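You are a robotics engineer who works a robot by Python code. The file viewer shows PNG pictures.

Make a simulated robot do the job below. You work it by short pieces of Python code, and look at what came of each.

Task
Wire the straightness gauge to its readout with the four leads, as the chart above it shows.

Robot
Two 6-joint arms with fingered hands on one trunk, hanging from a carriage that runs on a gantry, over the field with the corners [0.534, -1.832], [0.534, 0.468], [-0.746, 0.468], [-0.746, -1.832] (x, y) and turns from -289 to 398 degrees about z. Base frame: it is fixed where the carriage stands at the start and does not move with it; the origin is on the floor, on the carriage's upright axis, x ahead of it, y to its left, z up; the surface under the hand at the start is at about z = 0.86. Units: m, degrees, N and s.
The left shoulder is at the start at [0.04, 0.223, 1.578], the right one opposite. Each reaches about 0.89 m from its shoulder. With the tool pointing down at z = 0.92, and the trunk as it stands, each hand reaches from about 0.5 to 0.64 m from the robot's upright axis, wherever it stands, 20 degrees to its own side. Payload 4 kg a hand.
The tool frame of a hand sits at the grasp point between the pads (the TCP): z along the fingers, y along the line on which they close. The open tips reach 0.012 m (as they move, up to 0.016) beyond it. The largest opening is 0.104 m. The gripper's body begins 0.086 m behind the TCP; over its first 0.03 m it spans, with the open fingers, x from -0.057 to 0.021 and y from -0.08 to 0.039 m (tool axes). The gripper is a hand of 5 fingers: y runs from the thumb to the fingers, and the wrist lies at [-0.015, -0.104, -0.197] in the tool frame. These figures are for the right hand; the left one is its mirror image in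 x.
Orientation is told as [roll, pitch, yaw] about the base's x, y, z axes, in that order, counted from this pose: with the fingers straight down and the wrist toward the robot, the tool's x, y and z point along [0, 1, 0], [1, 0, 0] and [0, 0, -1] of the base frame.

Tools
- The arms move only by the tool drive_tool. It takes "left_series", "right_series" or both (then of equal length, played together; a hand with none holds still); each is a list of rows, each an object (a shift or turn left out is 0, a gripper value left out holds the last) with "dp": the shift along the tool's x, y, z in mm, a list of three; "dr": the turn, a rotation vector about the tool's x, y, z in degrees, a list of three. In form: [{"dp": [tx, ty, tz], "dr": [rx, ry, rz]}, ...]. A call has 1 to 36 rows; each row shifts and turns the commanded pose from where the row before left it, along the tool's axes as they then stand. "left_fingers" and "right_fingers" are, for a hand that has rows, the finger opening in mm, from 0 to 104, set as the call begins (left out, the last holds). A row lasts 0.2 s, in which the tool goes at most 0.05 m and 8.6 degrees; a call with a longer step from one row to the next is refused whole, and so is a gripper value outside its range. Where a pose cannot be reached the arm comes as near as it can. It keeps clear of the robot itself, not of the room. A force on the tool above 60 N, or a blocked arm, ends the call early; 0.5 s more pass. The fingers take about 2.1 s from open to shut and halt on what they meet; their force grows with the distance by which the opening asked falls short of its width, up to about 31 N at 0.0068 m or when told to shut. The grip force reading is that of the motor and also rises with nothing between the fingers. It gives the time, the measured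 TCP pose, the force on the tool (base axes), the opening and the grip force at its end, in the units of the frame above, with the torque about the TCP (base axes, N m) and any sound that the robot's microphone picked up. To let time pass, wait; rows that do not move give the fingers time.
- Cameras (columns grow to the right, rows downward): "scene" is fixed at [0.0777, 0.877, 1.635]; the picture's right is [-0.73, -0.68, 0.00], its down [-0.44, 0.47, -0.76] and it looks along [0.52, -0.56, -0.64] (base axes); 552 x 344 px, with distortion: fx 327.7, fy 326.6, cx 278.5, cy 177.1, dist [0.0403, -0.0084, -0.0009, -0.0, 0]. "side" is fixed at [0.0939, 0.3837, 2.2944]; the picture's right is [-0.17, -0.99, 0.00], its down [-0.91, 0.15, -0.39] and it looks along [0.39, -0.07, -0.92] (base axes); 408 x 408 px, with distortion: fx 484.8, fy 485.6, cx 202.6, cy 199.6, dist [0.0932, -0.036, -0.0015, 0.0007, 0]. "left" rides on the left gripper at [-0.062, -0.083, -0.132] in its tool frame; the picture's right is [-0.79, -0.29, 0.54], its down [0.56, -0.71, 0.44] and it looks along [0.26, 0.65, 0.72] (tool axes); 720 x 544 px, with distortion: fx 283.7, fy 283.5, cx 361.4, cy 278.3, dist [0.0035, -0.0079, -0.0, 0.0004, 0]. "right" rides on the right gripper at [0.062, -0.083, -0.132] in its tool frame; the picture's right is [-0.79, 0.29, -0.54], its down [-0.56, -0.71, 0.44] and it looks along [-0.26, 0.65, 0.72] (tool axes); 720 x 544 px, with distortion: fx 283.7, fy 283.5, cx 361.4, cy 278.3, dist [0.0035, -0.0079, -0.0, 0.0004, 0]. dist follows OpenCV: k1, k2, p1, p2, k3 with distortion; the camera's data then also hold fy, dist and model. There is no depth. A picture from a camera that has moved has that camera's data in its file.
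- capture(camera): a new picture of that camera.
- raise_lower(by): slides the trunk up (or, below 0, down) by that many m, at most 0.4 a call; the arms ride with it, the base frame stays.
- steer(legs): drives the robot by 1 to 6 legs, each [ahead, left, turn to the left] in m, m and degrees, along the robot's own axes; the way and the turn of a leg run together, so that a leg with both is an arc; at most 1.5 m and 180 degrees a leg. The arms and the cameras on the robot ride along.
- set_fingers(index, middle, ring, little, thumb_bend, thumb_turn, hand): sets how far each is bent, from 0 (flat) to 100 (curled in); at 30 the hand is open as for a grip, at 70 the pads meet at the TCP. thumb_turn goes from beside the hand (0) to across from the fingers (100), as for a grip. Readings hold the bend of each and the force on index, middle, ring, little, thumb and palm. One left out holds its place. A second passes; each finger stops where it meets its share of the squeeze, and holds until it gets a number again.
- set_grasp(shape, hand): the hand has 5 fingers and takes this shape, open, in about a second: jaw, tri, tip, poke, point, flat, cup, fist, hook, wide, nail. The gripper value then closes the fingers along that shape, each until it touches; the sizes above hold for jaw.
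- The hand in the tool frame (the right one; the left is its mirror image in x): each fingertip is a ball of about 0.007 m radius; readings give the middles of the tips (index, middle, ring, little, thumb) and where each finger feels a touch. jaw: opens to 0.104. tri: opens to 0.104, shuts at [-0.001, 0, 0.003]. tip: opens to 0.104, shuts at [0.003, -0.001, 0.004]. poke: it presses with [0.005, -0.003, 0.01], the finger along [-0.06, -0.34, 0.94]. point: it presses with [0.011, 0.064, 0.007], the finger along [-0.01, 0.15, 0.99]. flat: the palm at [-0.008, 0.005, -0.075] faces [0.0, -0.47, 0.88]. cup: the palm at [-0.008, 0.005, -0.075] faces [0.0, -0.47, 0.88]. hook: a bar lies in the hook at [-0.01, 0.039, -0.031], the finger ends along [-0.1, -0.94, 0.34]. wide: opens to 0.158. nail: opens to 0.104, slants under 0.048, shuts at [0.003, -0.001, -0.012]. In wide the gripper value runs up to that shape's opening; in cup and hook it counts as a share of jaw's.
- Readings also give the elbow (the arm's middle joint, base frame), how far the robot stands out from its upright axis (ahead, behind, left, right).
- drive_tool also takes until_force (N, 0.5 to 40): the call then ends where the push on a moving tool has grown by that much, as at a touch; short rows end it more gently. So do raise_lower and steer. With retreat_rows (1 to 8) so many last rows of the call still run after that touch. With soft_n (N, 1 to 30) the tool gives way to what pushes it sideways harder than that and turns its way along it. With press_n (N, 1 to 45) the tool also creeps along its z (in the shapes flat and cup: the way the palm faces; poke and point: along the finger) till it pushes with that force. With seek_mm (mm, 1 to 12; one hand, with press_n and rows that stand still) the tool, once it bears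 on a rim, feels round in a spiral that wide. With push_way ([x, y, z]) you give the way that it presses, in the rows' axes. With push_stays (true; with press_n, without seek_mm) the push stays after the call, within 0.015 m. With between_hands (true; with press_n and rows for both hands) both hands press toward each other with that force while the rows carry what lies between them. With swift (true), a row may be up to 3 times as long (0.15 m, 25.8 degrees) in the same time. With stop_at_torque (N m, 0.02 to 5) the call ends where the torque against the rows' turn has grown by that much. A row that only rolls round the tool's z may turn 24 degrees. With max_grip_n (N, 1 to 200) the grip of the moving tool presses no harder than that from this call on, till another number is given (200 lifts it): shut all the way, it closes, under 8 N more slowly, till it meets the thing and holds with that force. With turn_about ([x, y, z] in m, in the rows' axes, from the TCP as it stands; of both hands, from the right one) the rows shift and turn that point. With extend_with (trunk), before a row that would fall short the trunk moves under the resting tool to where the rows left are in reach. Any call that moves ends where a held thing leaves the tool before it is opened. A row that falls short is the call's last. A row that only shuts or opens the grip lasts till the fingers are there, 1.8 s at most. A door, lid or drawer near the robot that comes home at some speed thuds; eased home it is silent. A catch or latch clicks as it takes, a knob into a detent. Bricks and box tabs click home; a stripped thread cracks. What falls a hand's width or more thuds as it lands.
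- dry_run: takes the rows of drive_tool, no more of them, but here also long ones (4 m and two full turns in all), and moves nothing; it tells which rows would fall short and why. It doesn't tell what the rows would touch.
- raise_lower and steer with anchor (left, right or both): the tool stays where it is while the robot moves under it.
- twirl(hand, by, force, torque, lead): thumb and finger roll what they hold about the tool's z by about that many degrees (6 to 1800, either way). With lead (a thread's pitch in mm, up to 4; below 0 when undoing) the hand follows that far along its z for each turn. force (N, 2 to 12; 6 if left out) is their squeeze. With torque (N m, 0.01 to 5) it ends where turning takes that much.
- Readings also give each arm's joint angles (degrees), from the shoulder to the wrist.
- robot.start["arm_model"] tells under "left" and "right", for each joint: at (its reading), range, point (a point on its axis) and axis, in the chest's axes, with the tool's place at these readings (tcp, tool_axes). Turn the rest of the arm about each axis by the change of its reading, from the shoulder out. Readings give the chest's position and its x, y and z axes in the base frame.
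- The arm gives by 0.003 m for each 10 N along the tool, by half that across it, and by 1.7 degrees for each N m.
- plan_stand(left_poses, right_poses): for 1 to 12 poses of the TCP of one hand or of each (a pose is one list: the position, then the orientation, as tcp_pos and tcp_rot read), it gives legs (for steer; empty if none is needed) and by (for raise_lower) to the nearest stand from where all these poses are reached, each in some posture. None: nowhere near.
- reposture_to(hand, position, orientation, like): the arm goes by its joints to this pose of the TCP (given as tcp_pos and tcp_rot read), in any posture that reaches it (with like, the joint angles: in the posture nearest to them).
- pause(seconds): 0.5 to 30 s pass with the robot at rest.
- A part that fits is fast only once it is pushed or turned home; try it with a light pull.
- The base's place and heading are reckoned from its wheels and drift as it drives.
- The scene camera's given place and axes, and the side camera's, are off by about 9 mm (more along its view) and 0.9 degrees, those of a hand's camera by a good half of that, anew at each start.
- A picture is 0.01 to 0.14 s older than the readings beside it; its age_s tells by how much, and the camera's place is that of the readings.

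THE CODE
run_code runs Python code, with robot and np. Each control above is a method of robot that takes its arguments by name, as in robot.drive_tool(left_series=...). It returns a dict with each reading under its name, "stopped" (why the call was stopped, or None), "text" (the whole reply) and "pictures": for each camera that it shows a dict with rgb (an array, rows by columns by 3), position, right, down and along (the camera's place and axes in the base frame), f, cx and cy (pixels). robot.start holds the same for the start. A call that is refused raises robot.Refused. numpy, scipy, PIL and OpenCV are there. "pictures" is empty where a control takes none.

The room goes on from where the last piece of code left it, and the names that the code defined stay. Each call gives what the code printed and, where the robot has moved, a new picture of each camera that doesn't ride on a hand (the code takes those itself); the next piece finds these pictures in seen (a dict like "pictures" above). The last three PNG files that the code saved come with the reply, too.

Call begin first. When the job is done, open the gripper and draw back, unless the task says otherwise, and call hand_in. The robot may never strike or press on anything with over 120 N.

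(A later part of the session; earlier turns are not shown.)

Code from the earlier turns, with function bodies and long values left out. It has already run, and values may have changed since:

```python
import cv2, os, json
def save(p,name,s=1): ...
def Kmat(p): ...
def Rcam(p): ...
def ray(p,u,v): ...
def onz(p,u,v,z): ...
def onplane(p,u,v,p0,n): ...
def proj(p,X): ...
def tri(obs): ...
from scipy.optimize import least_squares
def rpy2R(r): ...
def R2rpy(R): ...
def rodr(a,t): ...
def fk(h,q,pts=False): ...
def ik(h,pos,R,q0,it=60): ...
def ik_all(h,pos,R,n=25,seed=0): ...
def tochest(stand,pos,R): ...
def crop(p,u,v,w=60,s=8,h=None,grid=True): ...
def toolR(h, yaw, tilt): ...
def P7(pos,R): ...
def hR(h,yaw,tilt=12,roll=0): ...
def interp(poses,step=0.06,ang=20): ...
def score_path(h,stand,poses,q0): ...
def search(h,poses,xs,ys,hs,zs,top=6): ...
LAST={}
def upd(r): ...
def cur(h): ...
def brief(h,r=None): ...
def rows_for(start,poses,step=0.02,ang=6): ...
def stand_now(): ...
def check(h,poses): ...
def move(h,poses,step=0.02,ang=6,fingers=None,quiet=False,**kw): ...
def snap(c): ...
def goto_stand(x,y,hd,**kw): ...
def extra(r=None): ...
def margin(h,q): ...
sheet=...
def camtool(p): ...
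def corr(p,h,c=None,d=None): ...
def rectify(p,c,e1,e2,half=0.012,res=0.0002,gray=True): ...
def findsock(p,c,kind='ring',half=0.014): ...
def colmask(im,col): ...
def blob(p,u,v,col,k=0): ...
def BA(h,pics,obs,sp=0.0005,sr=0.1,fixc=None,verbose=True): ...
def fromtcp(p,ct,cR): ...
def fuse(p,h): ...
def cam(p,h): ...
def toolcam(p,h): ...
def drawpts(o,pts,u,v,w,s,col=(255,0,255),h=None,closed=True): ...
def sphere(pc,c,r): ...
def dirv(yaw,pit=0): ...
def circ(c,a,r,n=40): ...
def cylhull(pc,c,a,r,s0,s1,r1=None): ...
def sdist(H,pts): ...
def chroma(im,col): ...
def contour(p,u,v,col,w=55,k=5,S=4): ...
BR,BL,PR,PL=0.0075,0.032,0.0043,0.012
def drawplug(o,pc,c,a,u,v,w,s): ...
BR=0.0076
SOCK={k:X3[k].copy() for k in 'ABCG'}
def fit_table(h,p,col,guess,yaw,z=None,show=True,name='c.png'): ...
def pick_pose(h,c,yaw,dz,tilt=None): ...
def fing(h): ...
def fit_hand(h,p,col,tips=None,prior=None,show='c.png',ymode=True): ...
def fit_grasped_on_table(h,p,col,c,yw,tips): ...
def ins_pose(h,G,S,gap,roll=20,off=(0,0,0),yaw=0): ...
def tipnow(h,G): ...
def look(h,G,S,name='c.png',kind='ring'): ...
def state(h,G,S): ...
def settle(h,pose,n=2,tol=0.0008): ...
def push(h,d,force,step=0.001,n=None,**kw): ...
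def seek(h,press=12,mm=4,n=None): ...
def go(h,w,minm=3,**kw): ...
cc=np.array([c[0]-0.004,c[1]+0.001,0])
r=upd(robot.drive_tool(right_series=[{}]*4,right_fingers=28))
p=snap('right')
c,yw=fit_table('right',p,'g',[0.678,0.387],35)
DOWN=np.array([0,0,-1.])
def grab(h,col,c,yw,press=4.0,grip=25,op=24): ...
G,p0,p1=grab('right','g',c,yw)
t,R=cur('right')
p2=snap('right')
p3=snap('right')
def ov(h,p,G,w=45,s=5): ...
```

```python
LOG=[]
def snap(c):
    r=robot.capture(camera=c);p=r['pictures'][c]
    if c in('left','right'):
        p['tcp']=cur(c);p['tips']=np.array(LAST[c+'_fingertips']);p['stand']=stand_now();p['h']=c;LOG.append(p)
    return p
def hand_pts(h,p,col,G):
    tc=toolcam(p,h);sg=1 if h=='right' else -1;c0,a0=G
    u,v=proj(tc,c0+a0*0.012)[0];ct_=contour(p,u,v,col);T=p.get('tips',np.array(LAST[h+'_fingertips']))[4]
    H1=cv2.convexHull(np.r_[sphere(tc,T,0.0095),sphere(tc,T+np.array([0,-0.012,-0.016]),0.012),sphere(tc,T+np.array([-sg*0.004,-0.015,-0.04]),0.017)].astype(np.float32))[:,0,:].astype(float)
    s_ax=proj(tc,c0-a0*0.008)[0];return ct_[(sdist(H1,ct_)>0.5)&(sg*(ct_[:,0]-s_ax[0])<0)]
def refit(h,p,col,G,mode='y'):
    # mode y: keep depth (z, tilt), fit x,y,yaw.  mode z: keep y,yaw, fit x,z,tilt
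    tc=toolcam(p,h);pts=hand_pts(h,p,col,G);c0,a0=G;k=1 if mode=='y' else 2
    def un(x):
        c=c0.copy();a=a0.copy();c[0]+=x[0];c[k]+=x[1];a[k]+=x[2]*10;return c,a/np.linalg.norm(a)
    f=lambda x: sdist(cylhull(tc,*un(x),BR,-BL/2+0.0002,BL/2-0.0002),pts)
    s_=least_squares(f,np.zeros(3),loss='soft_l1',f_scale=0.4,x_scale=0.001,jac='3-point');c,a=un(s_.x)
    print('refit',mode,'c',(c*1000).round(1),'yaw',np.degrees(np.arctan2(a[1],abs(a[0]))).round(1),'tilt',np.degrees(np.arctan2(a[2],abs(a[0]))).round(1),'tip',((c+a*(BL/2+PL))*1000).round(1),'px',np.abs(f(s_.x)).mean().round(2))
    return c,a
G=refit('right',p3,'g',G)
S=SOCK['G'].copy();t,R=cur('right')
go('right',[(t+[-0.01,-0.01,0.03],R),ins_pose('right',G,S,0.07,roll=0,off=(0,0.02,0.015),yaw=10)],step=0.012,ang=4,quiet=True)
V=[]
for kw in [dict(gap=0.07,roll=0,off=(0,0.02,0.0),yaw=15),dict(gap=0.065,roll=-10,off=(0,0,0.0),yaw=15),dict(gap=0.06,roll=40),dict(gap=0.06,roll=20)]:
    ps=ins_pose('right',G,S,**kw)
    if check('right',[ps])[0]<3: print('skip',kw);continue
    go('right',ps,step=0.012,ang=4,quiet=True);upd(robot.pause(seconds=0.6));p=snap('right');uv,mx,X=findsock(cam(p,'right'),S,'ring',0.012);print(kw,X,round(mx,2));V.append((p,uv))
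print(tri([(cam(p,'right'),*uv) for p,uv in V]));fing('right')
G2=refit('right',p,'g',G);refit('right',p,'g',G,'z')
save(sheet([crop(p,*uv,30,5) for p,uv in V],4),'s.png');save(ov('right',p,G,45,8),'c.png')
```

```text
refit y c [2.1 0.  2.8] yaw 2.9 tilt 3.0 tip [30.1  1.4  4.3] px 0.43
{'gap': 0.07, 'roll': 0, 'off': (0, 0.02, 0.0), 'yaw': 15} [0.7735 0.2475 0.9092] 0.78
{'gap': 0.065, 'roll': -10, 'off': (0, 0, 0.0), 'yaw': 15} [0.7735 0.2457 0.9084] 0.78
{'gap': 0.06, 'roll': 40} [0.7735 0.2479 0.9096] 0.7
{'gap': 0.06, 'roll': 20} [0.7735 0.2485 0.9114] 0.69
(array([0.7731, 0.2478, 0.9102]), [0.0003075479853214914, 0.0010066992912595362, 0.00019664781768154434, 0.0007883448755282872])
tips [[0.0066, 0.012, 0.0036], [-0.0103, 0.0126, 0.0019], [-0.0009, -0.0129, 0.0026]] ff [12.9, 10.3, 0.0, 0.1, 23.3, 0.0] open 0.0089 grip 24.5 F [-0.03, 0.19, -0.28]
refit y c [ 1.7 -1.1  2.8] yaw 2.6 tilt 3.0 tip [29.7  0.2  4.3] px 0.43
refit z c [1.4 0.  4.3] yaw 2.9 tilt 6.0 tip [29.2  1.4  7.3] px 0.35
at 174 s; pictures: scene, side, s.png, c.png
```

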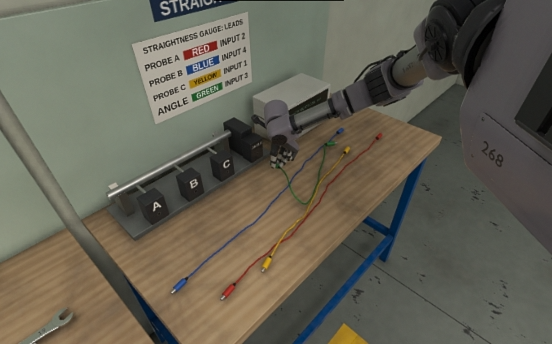

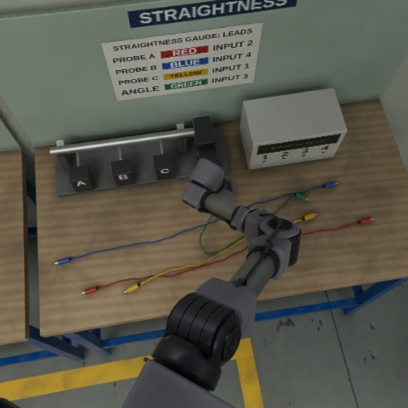

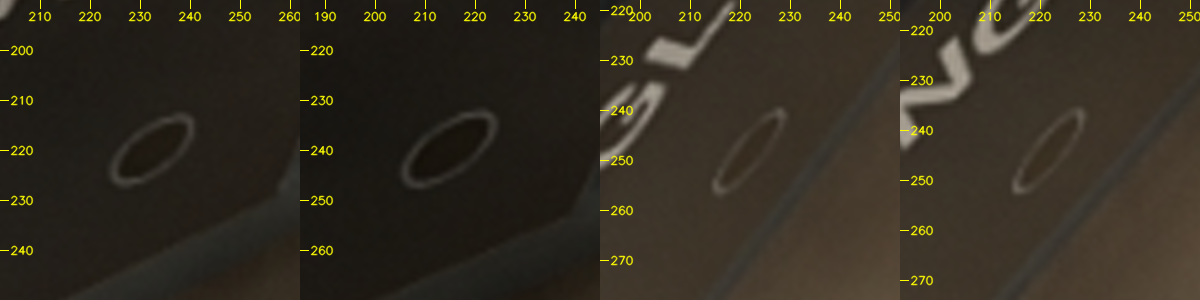

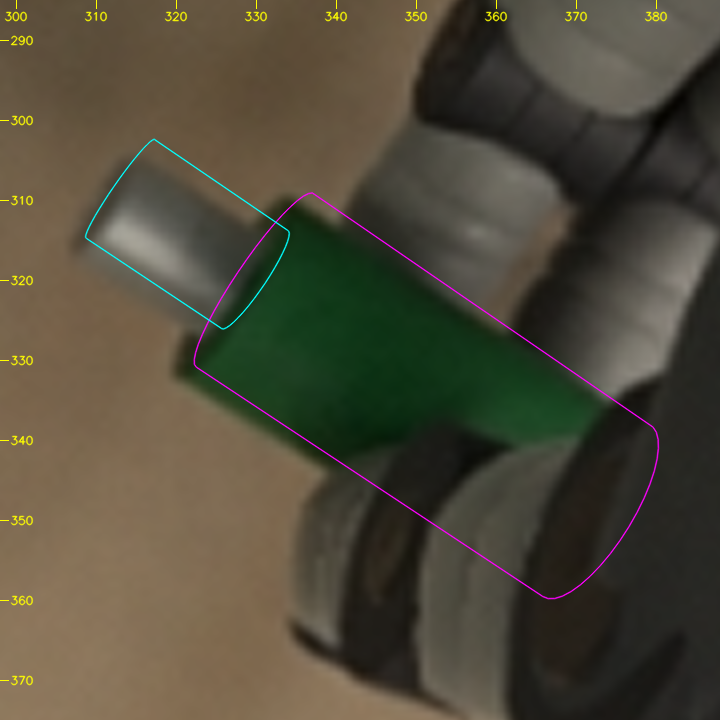

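```python
def refit(h,p,col,G,mode='y',verbose=True):
    tc=toolcam(p,h);pts=hand_pts(h,p,col,G);c0,a0=G;k=1 if mode=='y' else 2
    def un(x):
        c=c0.copy();a=a0.copy();c[0]+=x[0];c[k]+=x[1];a[k]+=x[2]*10;return c,a/np.linalg.norm(a)
    x=np.zeros(3)
    for it in range(2):
        c,a=un(x);P=pts[sdist(cylhull(tc,c,a,PR,BL/2,BL/2+PL),pts)>1.5]
        def f(x):
            c,a=un(x);d=sdist(cylhull(tc,c,a,BR,-BL/2,BL/2),P);d2=sdist(cv2.convexHull(proj(tc,circ(c+a*BL/2,a,BR)).astype(np.float32))[:,0,:].astype(float),P)
            return np.where(np.abs(d)<np.abs(d2),d,d2)
        x=least_squares(f,x,loss='soft_l1',f_scale=0.4,x_scale=0.001,jac='3-point').x
    c,a=un(x)
    if verbose: print('refit',mode,'c',(c*1000).round(1),'yaw',np.degrees(np.arctan2(a[1],abs(a[0]))).round(1),'tilt',np.degrees(np.arctan2(a[2],abs(a[0]))).round(1),'tip',((c+a*(BL/2+PL))*1000).round(1),'px',np.abs(f(x)).mean().round(2))
    return c,a
def setz(G,z,tilt):
    c,a=G[0].copy(),G[1].copy();c[2]=z;a[2]=abs(a[0])*np.tan(np.radians(tilt));return c,a/np.linalg.norm(a)
G=refit('right',p,'g',setz((G2[0]+[0.0012,0,0],G2[1]),0.0032,3.5))
o1=ov('right',p,G,45,6)
S=np.array([0.7735,0.2476,0.9095]);SOCK['G']=S
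def attempt(h,G,S,off=(0,0,0),force=3.5,roll=20,gap=0.004,depth=0.014):
    ps=ins_pose(h,G,S,gap,roll=roll,off=off)
    go(h,ps,step=0.005,ang=3,quiet=True);upd(robot.pause(seconds=0.5))
    settle(h,ps,1,0.001);state(h,G,S)
    r=push(h,gap+depth,force);upd(robot.pause(seconds=0.5));state(h,G,S)
    return r
r=attempt('right',G,S)
p=snap('right');save(np.hstack([o1,ov('right',p,G,45,6)]),'c.png')
```

```text
refit y c [ 2.  -0.9  3.2] yaw 2.9 tilt 3.5 tip [29.9  0.5  4.9] px 0.36
tip-socket mm [-4.2 -0.1  0.2] ang [0.  0.2] F [0.04, 0.45, -0.18] [0.4, 0.8, -0.6] T [0.01, -0.02, 0.01] ff [13.8, 9.7, 0.0, 0.1, 23.4, 0.0]
right joints allow a turn about the tool's z of: [20.0, -80.0]
stopped in row 10 (right hand): the force on the tool changed by as much as was asked; the commanded pose now lies on the row's line, as far along as the tool got
tip-socket mm [ 3.6  0.1 -0.6] ang [0.  0.1] F [-3.21, 0.11, -0.17] [-2.7, 0.0, 1.6] T [-0.01, 0.01, 0.01] ff [12.8, 9.1, 0.0, 0.0, 22.6, 0.1]
at 181 s; pictures: scene, side, c.png
```

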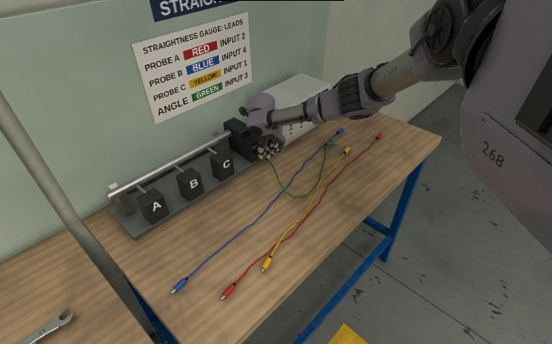

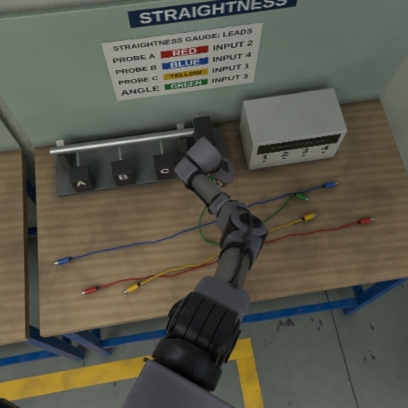

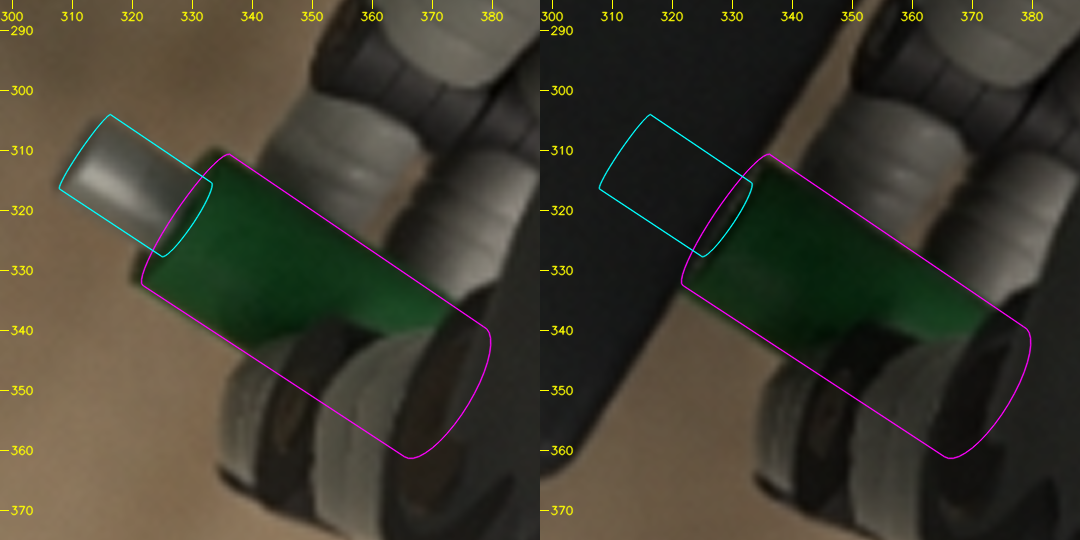

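```python
r=push('right',0.011,10.0);upd(robot.pause(seconds=0.5));state('right',G,S);fing('right')
print([l for l in r['text'].split('\n') if 'touch' in l or 'sound' in l or 'hear' in l])
p=snap('right');save(crop(p,345,310,80,5),'c.png')
```

```text
right joints allow a turn about the tool's z of: [10.0, -80.0]
stopped in row 10 (right hand): the force on the tool changed by as much as was asked; the commanded pose now lies on the row's line, as far along as the tool got
tip-socket mm [ 5.5 -1.2 -2.2] ang [-0.1  0. ] F [-7.31, 0.81, 2.17] [-7.2, 1.9, 1.8] T [0.02, 0.0, 0.05] ff [12.6, 9.4, 0.1, 0.0, 24.3, 0.0]
tips [[0.0057, 0.0118, 0.0026], [-0.01, 0.0107, 0.0029], [-0.0009, -0.0129, 0.0026]] ff [12.6, 9.4, 0.1, 0.0, 24.3, 0.0] open 0.0104 grip 25.1 F [-7.31, 0.81, 2.17]
['right_touch: [[0.0064, 0.007, 0.0027], [-0.0099, 0.0068, 0.0034], -, -, [-0.0008, -0.0088, 0.0038]]']
at 184 s; pictures: scene, side, c.png
```

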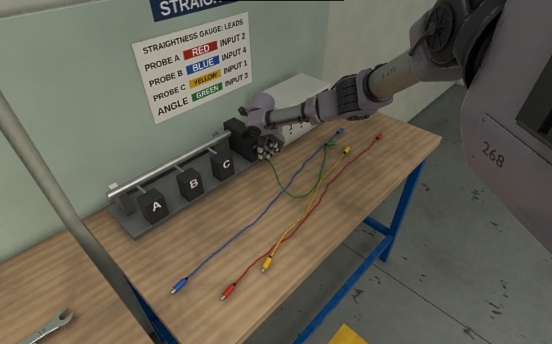

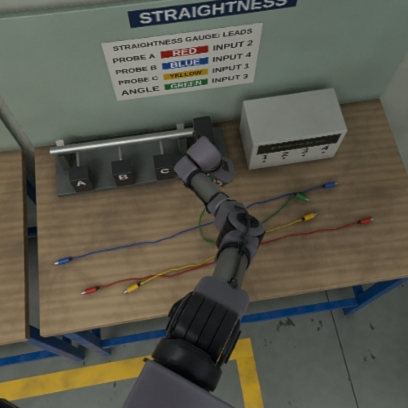

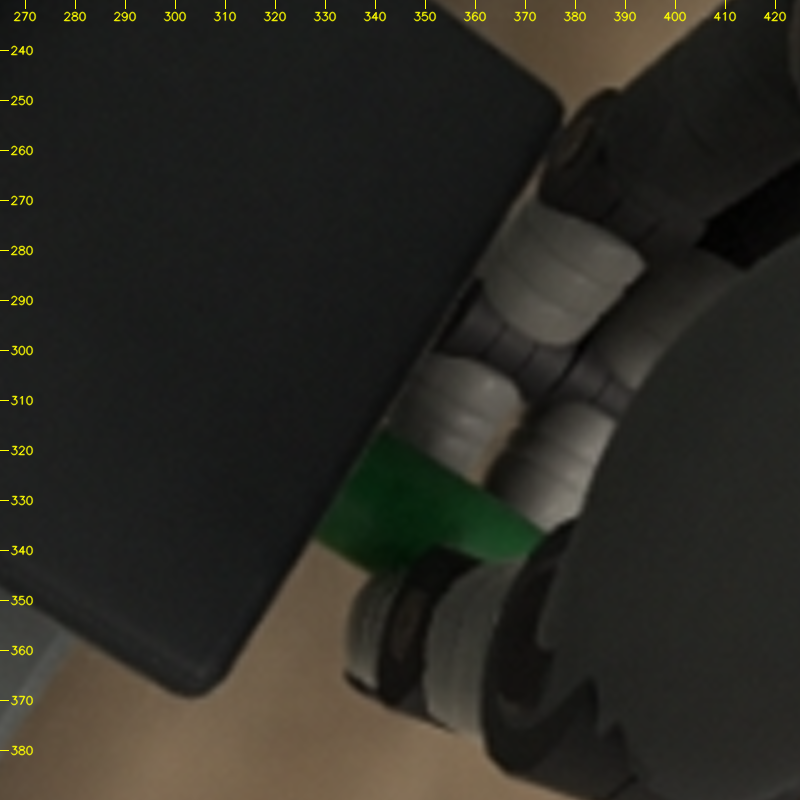

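```python
def nudge(h,d):
    t,R=cur(h);r=upd(robot.drive_tool(**{h+'_series':[{'dp':(R.T@np.array(d)*1000).tolist()},{},{},{}]}));return r
def press(h,f,rows=6,n=None):
    t,R=cur(h);n=np.array([1.,0,0]) if n is None else n
    r=upd(robot.drive_tool(**{h+'_series':[{}]*rows},press_n=f,push_way=(R.T@n).tolist()));extra(r);return r
def touch(h): print('touch',LAST.get(h+'_touch'))
nudge('right',[0,0.0005,0.0012]);state('right',G,S)
r=press('right',14);state('right',G,S);touch('right')
p=snap('right');save(crop(p,345,310,80,5),'c.png')
```

```text
tip-socket mm [ 5.6 -0.9 -1.8] ang [-0.1 -0.1] F [-7.57, 0.72, 1.23] [-8.1, 1.0, 1.6] T [-0.01, 0.03, 0.04] ff [12.8, 9.3, 0.1, 0.0, 23.6, 0.0]
right joints allow a turn about the tool's z of: [10.0, -80.0]
tip-socket mm [ 6.5 -0.6 -3.1] ang [-0.1 -0.4] F [-11.77, 0.65, 2.07] [-14.7, 0.1, 3.2] T [0.03, 0.0, 0.02] ff [12.0, 9.7, 0.1, 0.1, 24.7, 0.0]
touch [[0.006, 0.0063, 0.003], [-0.0103, 0.0078, 0.0023], None, None, [-0.0006, -0.0093, 0.0033]]
at 186 s; pictures: scene, side, c.png
```

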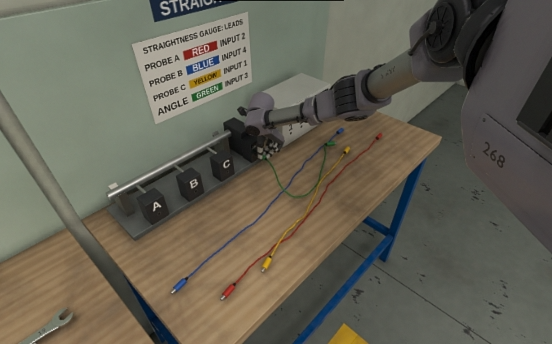

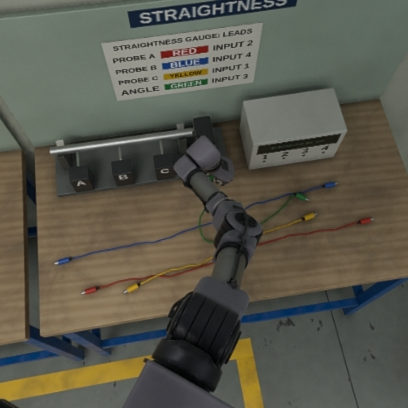

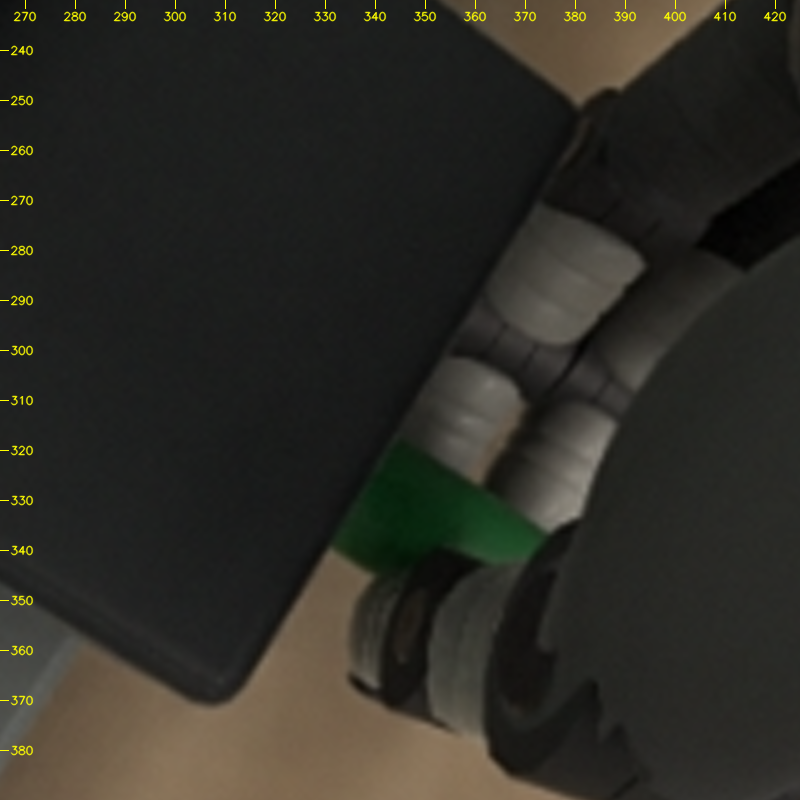

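```python
save(crop(seen['scene'],260,152,25,16),'c.png')
print([k for k in LAST if 'sound' in k or 'heard' in k])
for k in range(8):
    nudge('right',[-0.001,0,0.0002 if LAST['right_mean force'][2]>0.8 else 0]);state('right',G,S)
    if LAST['right_mean force'][0]>0.8: break
p=snap('right');save(crop(p,345,310,80,5),'c2.png');touch('right')
```

```text
[]
tip-socket mm [ 6.2 -0.3 -2.8] ang [-0.2 -0.3] F [-11.07, 0.47, 2.41] [-11.1, 0.2, 2.7] T [-0.03, -0.01, 0.06] ff [11.4, 10.0, 0.0, 0.0, 23.3, 0.0]
tip-socket mm [ 7.3 -0.4 -0.6] ang [-0.2 -0.2] F [-9.34, 0.61, 1.86] [-9.2, 0.9, 2.3] T [-0.01, -0.02, 0.06] ff [11.1, 9.6, 0.0, 0.0, 22.5, 0.0]
tip-socket mm [ 7.2  0.  -0.2] ang [-0.2 -0.2] F [-7.97, 0.42, 1.02] [-8.2, 1.0, 1.1] T [0.0, 0.0, 0.02] ff [11.5, 9.5, 0.0, 0.1, 22.3, 0.0]
tip-socket mm [ 6.3  0.9 -0.7] ang [0.1 0. ] F [-6.25, 1.57, 0.81] [-5.0, 2.2, 1.6] T [-0.01, 0.01, 0.07] ff [11.2, 9.2, 0.1, 0.0, 22.4, 0.0]
tip-socket mm [5.8 1.7 0.5] ang [-0.2  0.1] F [-3.13, 0.74, -0.37] [-3.4, 0.4, -1.4] T [-0.01, 0.01, 0.02] ff [11.7, 10.6, 0.0, 0.0, 22.7, 0.0]
tip-socket mm [5.6 1.6 0.6] ang [0.  0.2] F [-1.59, 1.86, 0.19] [-1.0, 2.1, -0.1] T [0.02, -0.03, 0.05] ff [11.1, 10.3, 0.0, 0.0, 23.3, 0.1]
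tip-socket mm [5.6 1.4 0.5] ang [-0.   0.3] F [-0.92, 2.54, 0.37] [-0.2, 1.9, 0.2] T [-0.02, -0.01, 0.04] ff [10.7, 10.6, 0.0, 0.1, 23.7, 0.0]
tip-socket mm [5.6 1.3 0.6] ang [-0.   0.3] F [1.25, 1.84, -0.01] [1.3, 2.1, -0.5] T [0.01, 0.03, 0.05] ff [11.1, 11.6, 0.1, 0.1, 24.3, 0.0]
touch [[0.0071, 0.0076, 0.0033], [-0.0091, 0.0066, 0.0027], None, None, [0.0003, -0.0079, 0.0037]]
at 194 s; pictures: scene, side, c.png, c2.png
```

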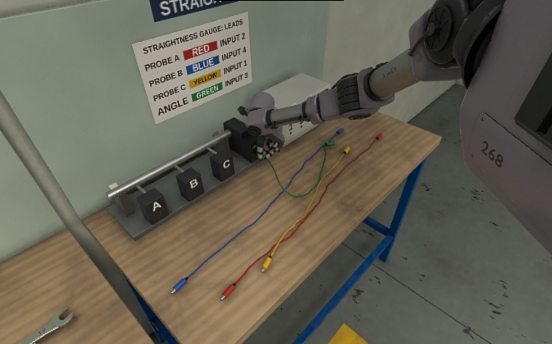

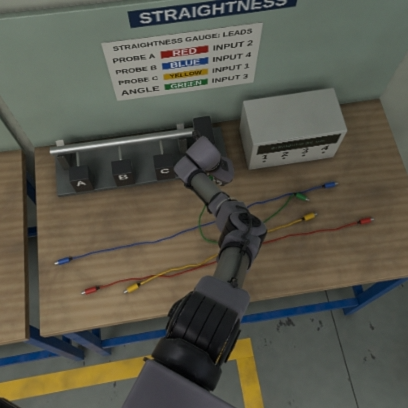

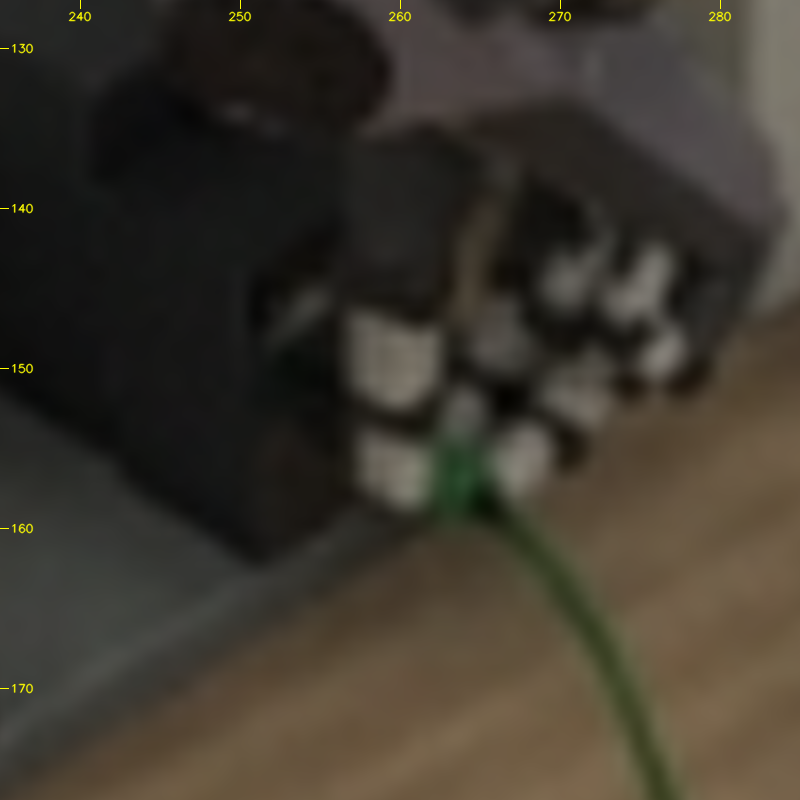

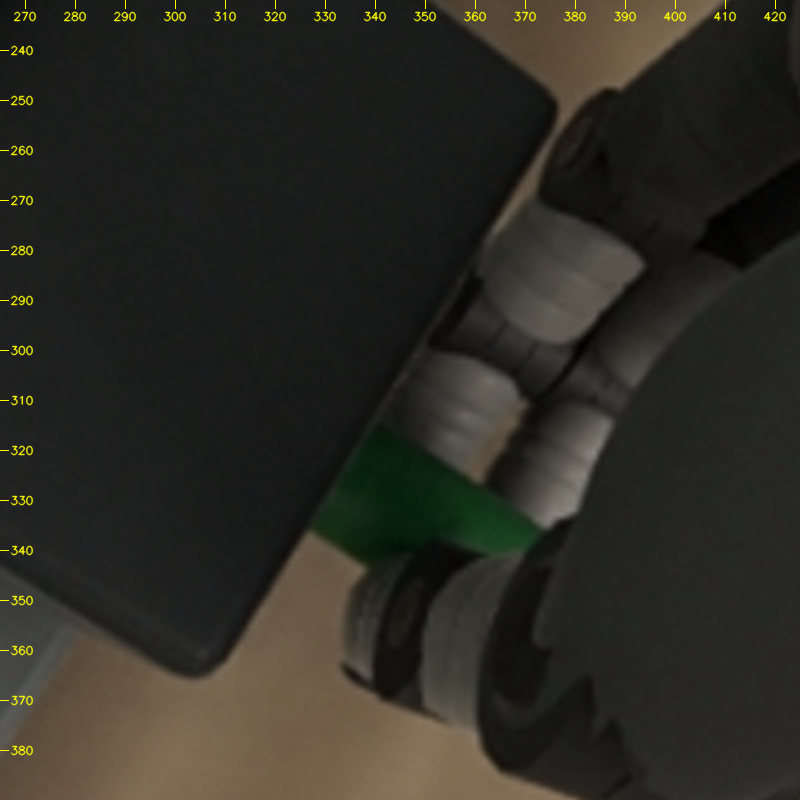

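```python
nudge('right',[0.002,0.001,0]);state('right',G,S)
r=upd(robot.drive_tool(right_series=[{}]*5,right_fingers=30));fing('right')
p0=snap('right')
t,R=cur('right');up=-R[:,2]
go('right',[(t+up*0.025+[-0.004,0,0],R),(np.array([0.715,0.285,0.95]),hR('right',10,22,5))],step=0.008,ang=3)
upd(robot.pause(seconds=0.6));p=snap('right');save(p,'r.png',1.5)
u,v=proj(cam(p,'right'),S+[-0.015,0,0])[0];save(crop(p,u,v,50,8),'c.png')
```

```text
tip-socket mm [5.7 1.5 0.6] ang [-0.1  0.2] F [0.06, 0.88, -0.24] [1.0, 0.8, 0.7] T [-0.01, 0.01, 0.04] ff [11.5, 11.7, 0.0, 0.0, 24.1, 0.0]
tips [[0.0084, 0.0226, 0.0037], [-0.0109, 0.0217, 0.0028], [0.0, -0.0236, 0.0032]] ff [0.0, 0.1, 0.0, 0.0, 0.1, 0.0] open 0.0322 grip 0.1 F [0.1, 0.27, 0.15]
right pos [0.7158, 0.2858, 0.9498] rot [22.2, 5.0, -80.4] F [-0.3, 0.7, -0.8] T [-0.04, -0.03, -0.02] open 0.0322 grip 0.0 q [-16.1, 42.4, 0.0, 81.7, 6.0, -77.5, 147.8] stopped: None
   err mm [ 0.8  0.8 -0.2] deg 0.46
at 200 s; pictures: scene, side, r.png, c.png
```

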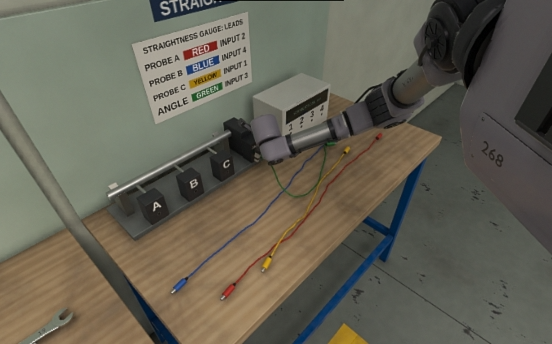

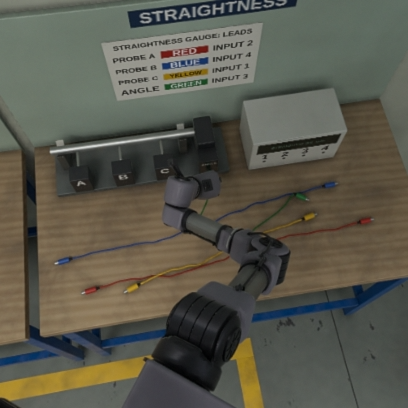

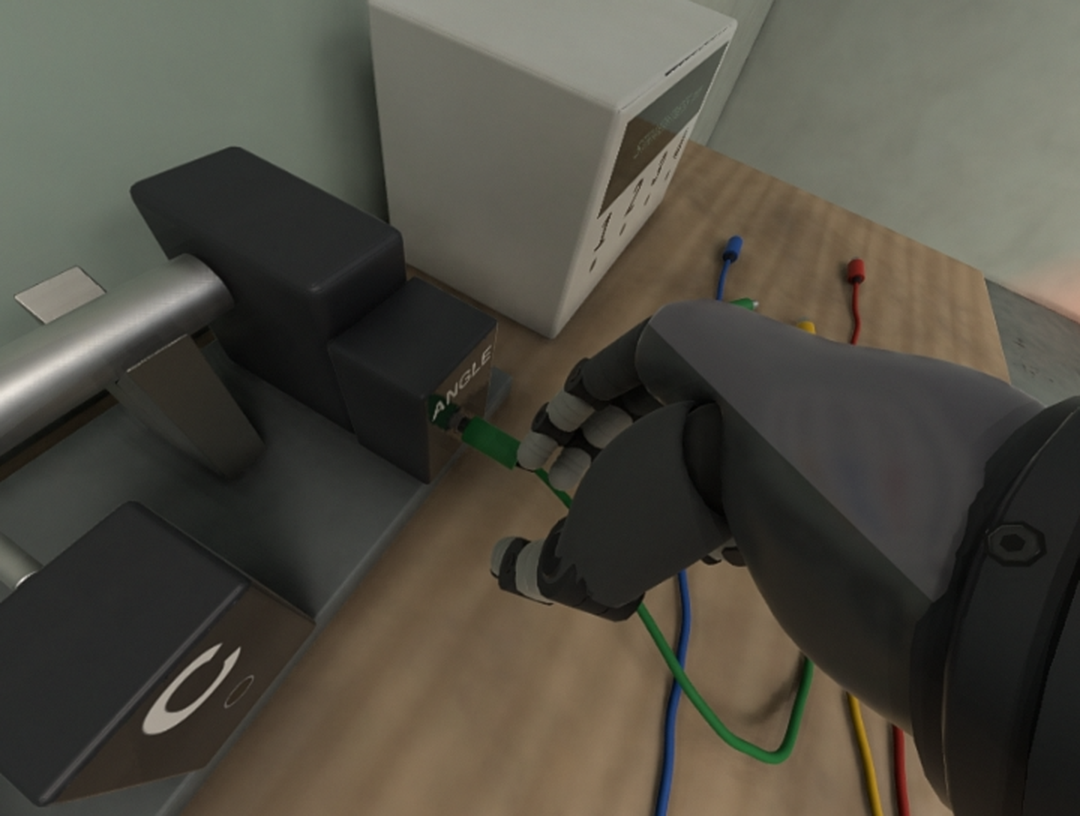

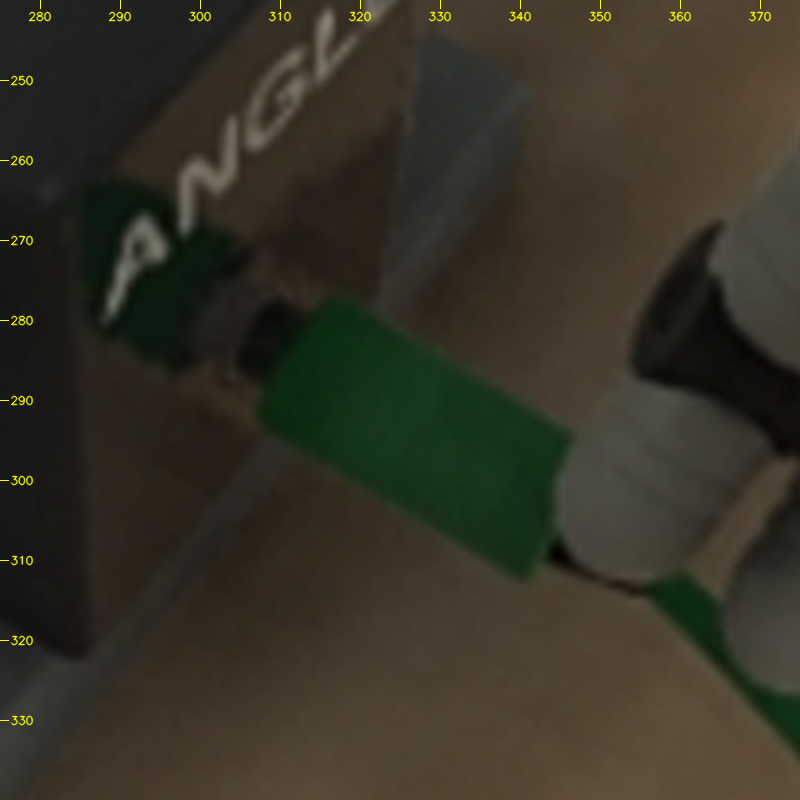

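```python
def fit_socket_plug(h,p,col,S,gap0=0.005,show=None):
    pc=cam(p,h);n=np.array([1.,0,0]);u,v=proj(pc,S-n*(gap0+BL/2))[0];pts=contour(p,u,v,col)
    def un(x): a=dirv(x[1]*1000,x[2]*1000);return S+[0,x[3],0]-a*(x[0]+BL/2),a
    def f(x):
        c,a=un(x);return np.r_[sdist(cylhull(pc,c,a,BR,-BL/2,BL/2),pts),x[1]*1000/3,x[2]*1000/3,x[3]*1000]
    s_=least_squares(f,[gap0,0,0,0],loss='cauchy',f_scale=0.5,x_scale=0.001,jac='3-point');c,a=un(s_.x)
    print('gap mm',round(s_.x[0]*1000,1),'yaw',round(s_.x[1]*1000,1),'pitch',round(s_.x[2]*1000,1),'dy',round(s_.x[3]*1000,1))
    o=crop(p,u,v,40,6);drawplug(o,pc,c,a,u,v,40,6)
    return s_.x[0],c,a,o
gap,cp,ap,o=fit_socket_plug('right',p,'g',S)
def regrip_pose(h,S,gap,tilt=24,roll=10,fwd=0.003,z=0.002,back=0):
    R=hR(h,0,tilt,roll);c=S-np.array([gap+BL/2,0,0])
    return (c-np.array([fwd,0,0])-R[:,2]*(z+back),R)
S=np.array([0.7735,0.2482,0.9095])
go('right',[regrip_pose('right',S,gap,back=0.03)],step=0.008,ang=3,fingers=28);upd(robot.pause(seconds=0.5))
go('right',[regrip_pose('right',S,gap)],step=0.004,until_force=3);upd(robot.pause(seconds=0.5));settle('right',regrip_pose('right',S,gap),1);fing('right')
p=snap('right');pc=cam(p,'right');o2=crop(p,345,325,60,4);drawplug(o2,pc,S-[gap+BL/2,0,0],np.array([1.,0,0]),345,325,60,4)
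save(np.hstack([o,o2]),'c.png')
```

```text
gap mm 3.8 yaw 1.6 pitch 4.9 dy 1.7
right pos [0.7369, 0.2417, 0.94] rot [24.1, 10.0, -89.8] F [-0.2, -0.3, 0.0] T [-0.01, 0.02, 0.0] open 0.0267 grip 0.1 q [-15.7, 45.8, 0.0, 73.9, 13.7, -71.3, 154.8] stopped: None
   err mm [-0.7 -1.4  1.7] deg 0.21
right pos [0.7504, 0.2481, 0.9105] rot [24.1, 9.9, -89.8] F [0.9, 0.1, -0.1] T [0.03, 0.03, 0.0] open 0.0267 grip 0.0 q [-7.3, 40.7, 0.0, 62.2, 8.5, -66.5, 150.0] stopped: None
   err mm [ 0.6  0.2 -0.8] deg 0.23
tips [[0.0072, 0.0211, 0.0043], [-0.0097, 0.0209, 0.0039], [-0.0001, -0.0225, 0.0031]] ff [0.1, 0.0, 0.1, 0.1, 0.1, 0.0] open 0.0267 grip 0.0 F [-0.06, -0.17, 0.24]
at 206 s; pictures: scene, side, c.png
```

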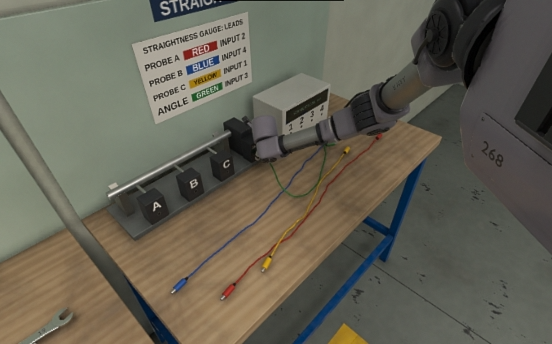

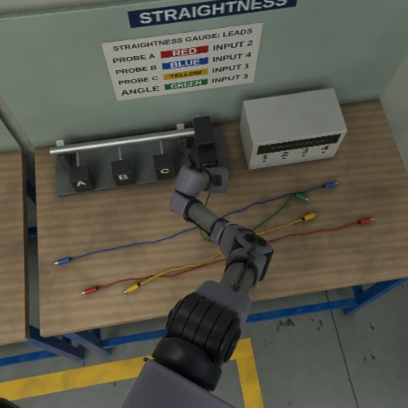

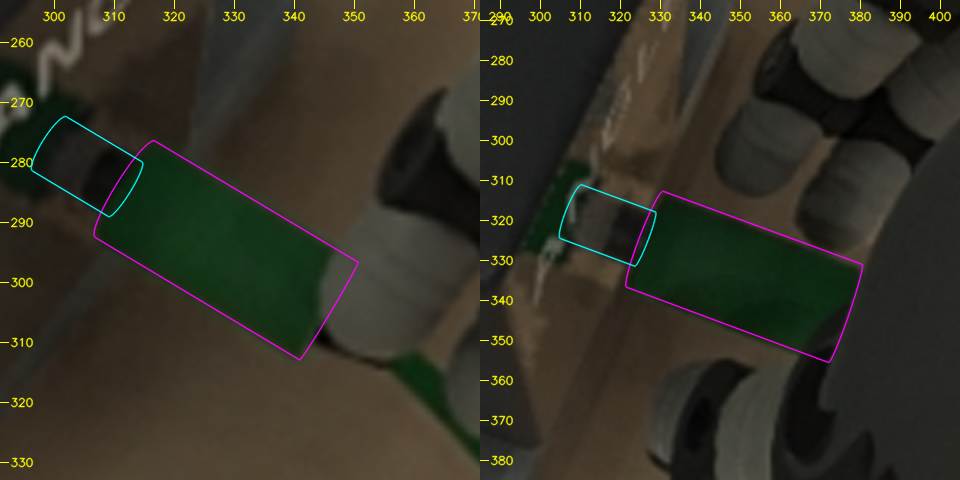

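```python
r=upd(robot.drive_tool(right_series=[{}]*6,right_fingers=0,max_grip_n=200));fing('right');touch('right')
x0=cur('right')[0].copy();ims=[crop(snap('right'),345,325,50,4)]
for f in [14,20]:
    r=press('right',f,rows=10);print('moved',((cur('right')[0]-x0)*1000).round(1));fing('right');touch('right');print(LAST['right_wrist_torque'])
    ims.append(crop(snap('right'),345,325,50,4))
    if 'click' in r['text']: break
save(np.hstack(ims),'c.png')
```

```text
tips [[0.0059, 0.0125, 0.0043], [-0.0099, 0.0101, 0.003], [-0.0009, -0.0119, 0.0029]] ff [17.4, 13.6, 0.0, 0.1, 30.8, 0.0] open 0.0063 grip 31.2 F [0.4, 0.15, 0.34]
touch [[0.0056, 0.0085, 0.0047], [-0.0094, 0.007, 0.0017], None, None, [-0.0011, -0.0078, 0.0019]]
right joints allow a turn about the tool's z of: [60.0, -70.0]
moved [ 1.3 -2.8 -1.7]
tips [[0.0058, 0.0112, 0.0046], [-0.0097, 0.0107, 0.0033], [-0.0018, -0.0122, 0.0028]] ff [16.3, 13.9, 0.0, 0.0, 32.4, 0.1] open 0.0062 grip 30.3 F [-10.99, 0.53, 2.73]
touch [[0.0061, 0.0064, 0.0032], [-0.01, 0.0074, 0.002], None, None, [-0.0005, -0.0085, 0.0018]]
[-0.04, -0.03, 0.02]
right joints allow a turn about the tool's z of: [50.0, -70.0]
moved [ 7.9  1.6 -8.4]
tips [[0.0059, 0.0074, 0.0035], [-0.0097, 0.002, 0.0014], [-0.0042, -0.006, -0.0004]] ff [16.1, 0.0, 0.0, 0.1, 26.9, 0.0] open 0.0033 grip 31.5 F [-14.16, 2.23, 0.91]
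touch [[0.0075, 0.0076, -0.0009], None, None, None, [-0.0035, -0.004, -0.0054]]
[0.01, -0.06, -0.14]
at 213 s; pictures: scene, side, c.png
```

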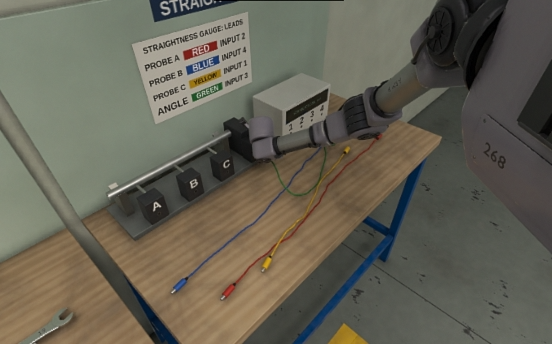

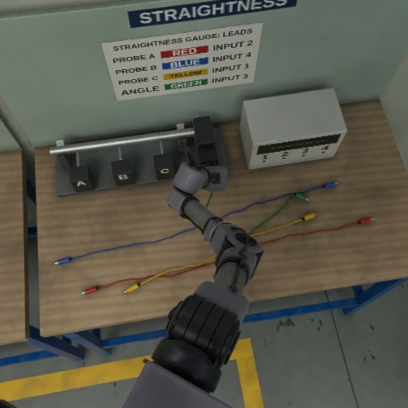

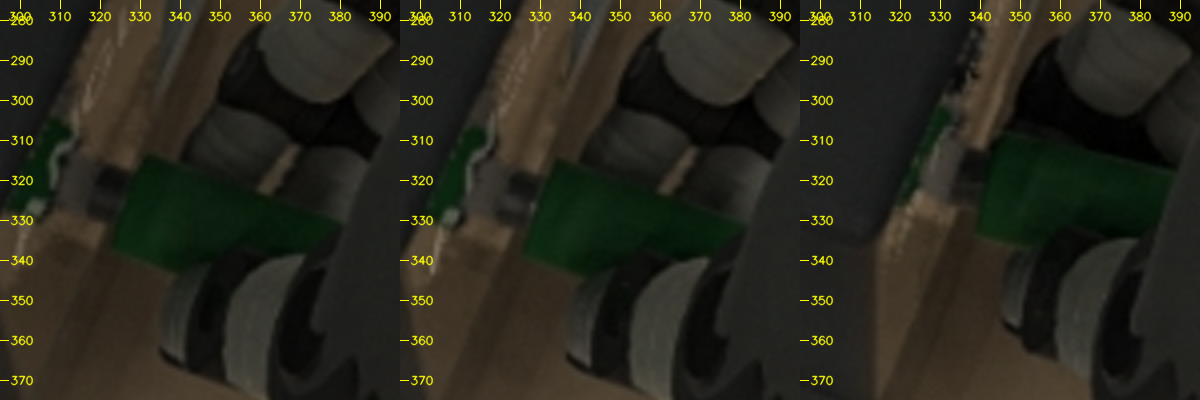

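```python
def unload(h,n=8,tol=0.8):
    upd(robot.pause(seconds=0.5))
    for k in range(n):
        F=np.array(LAST[h+'_mean force'])
        if np.linalg.norm(F)<tol: break
        d=np.clip(F*0.00035,-0.003,0.003);nudge(h,d)
    print('unloaded',k,LAST[h+'_mean force'],LAST[h+'_wrist_torque'])
upd(robot.pause(seconds=0.5));fing('right');brief('right')
unload('right');brief('right')
r=upd(robot.drive_tool(right_series=[{}]*5,right_fingers=32));fing('right')
go('right',[regrip_pose('right',S,0.01,back=0.03)],step=0.005,ang=3);upd(robot.pause(seconds=0.6))
p=snap('right');gap,cp,ap,o=fit_socket_plug('right',p,'g',S)
u,v=proj(cam(p,'right'),S+[-0.01,0,0])[0]
save(np.clip(crop(p,u,v,40,10).astype(float)*2,0,255).astype(np.uint8),'c.png')
```

```text
tips [[0.0058, 0.0084, 0.004], [-0.0098, 0.0016, 0.0], [-0.0058, -0.005, 0.0008]] ff [15.8, 0.0, 0.1, 0.1, 27.6, 0.0] open 0.0027 grip 31.0 F [-13.8, 4.92, -4.12]
right pos [0.7588, 0.25, 0.9026] rot [23.2, 10.0, -90.8] F [-12.1, 4.3, -5.4] T [-0.03, -0.12, -0.22] open 0.0027 grip 31.0 q [-1.9, 39.7, 0.0, 55.2, 7.9, -64.8, 147.0] stopped: None
unloaded 7 [0.56, -0.47, -1.15] [0.05, 0.02, -0.11]
right pos [0.7575, 0.2513, 0.9019] rot [23.9, 9.8, -90.4] F [0.7, -0.1, -1.0] T [0.05, 0.02, -0.11] open 0.0012 grip 31.6 q [-3.0, 39.2, 0.0, 56.7, 6.9, -64.9, 148.1] stopped: None
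tips [[0.0079, 0.0236, 0.0038], [-0.0097, 0.0237, 0.0042], [-0.0003, -0.0234, 0.0029]] ff [0.1, 0.0, 0.1, 0.0, 0.0, 0.0] open 0.0337 grip 0.2 F [-0.01, -0.15, -2.17]
right pos [0.7308, 0.2425, 0.9372] rot [23.9, 9.9, -90.1] F [-0.1, -0.3, -0.3] T [-0.04, 0.01, -0.02] open 0.0337 grip 0.1 q [-16.6, 45.7, 0.0, 75.1, 13.6, -72.1, 155.6] stopped: None
   err mm [-0.7 -0.6 -1.1] deg 0.16
gap mm 4.1 yaw 1.6 pitch -1.9 dy 0.1
at 227 s; pictures: scene, side, c.png
```

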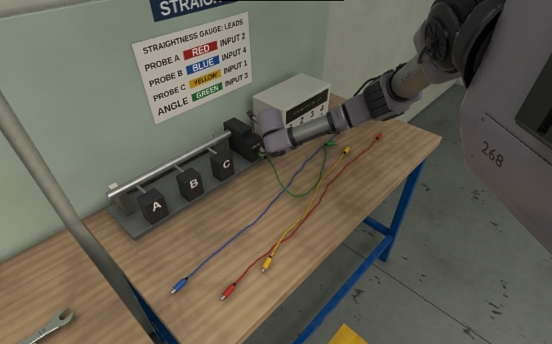

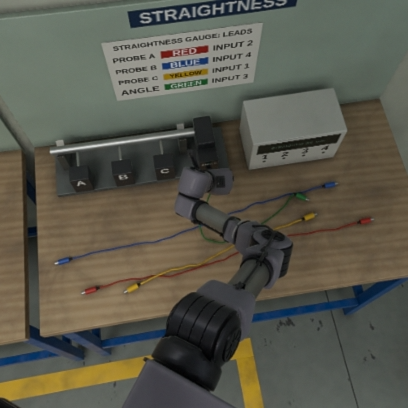

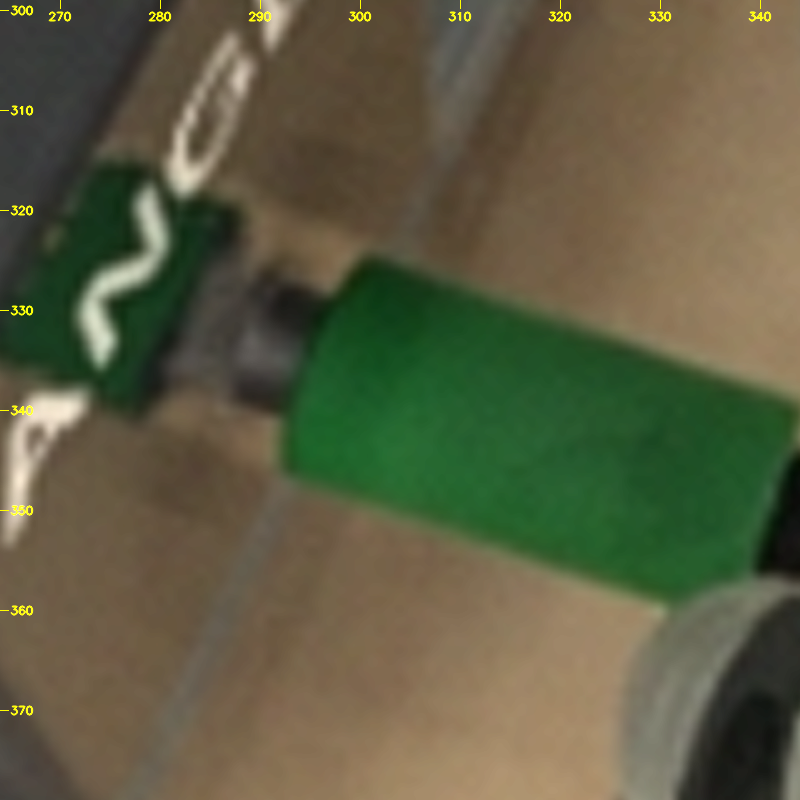

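```python
print(list(LAST.keys()))
_upd=upd
def upd(r):
    LAST.update({k:v for k,v in r.items() if k!='pictures'})
    for l in r['text'].split('\n'):
        if any(w in l.lower() for w in('click','sound','heard','thud','crack')): print('>>> ',l)
    return r
t,R=cur('right')
go('right',(t+[-0.015,0,0.01],R),step=0.008,quiet=True)
r=upd(robot.set_grasp(shape='tip',hand='right'))
T=[]
for op in [16,8]:
    r=upd(robot.drive_tool(right_series=[{}]*6,right_fingers=op));fing('right')
r=upd(robot.drive_tool(right_series=[{}]*3,right_fingers=24));fing('right')
```

```text
['stopped', 'text', 'clock', 'left_tcp_pos', 'left_tcp_rot', 'left_ft_force', 'left_mean force', 'left_wrist_torque', 'left_opening', 'left_grasp_force', 'left_shape', 'left_bend', 'left_finger forces', 'left_fingertips', 'left_joint angles', 'left_elbow', 'right_tcp_pos', 'right_tcp_rot', 'right_ft_force', 'right_mean force', 'right_wrist_torque', 'right_opening', 'right_grasp_force', 'right_shape', 'right_bend', 'right_finger forces', 'right_fingertips', 'right_joint angles', 'right_elbow', 'trunk travel left (down, up)', 'robot x, y, heading', 'stands out', 'chest position', 'chest axes', 'right hand out of reach, approached as far as the arm can', "right joints allow a turn about the tool's z of", 'right_touch', 'stopped in row 7 (right hand)', 'stopped in row 9 (right hand)', 'the right tool went since the first touch', 'stopped in row 3 (right hand)', 'stopped in row 5 (right hand)', 'stopped in row 8 (right hand)', 'stopped in row 10 (right hand)']
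tips [[0.0068, 0.0141, 0.0043], [-0.0103, -0.0045, -0.0472], [0.0004, -0.0158, 0.003]] ff [0.0, 0.0, 0.0, 0.0, 0.0, 0.0] open 0.0157 grip 0.0 F [0.17, 0.09, 0.1]
tips [[0.0061, 0.0097, 0.0039], [-0.0103, -0.0045, -0.0472], [0.0004, -0.0106, 0.0025]] ff [0.1, 0.0, 0.1, 0.1, 0.0, 0.1] open 0.0081 grip 0.0 F [0.28, 0.05, 0.05]
tips [[0.0069, 0.0172, 0.0036], [-0.0103, -0.0045, -0.0472], [0.0003, -0.0199, 0.0035]] ff [0.0, 0.0, 0.0, 0.0, 0.0, 0.1] open 0.0245 grip 0.1 F [0.09, -0.05, 0.19]
at 235 s; pictures: scene, side
```

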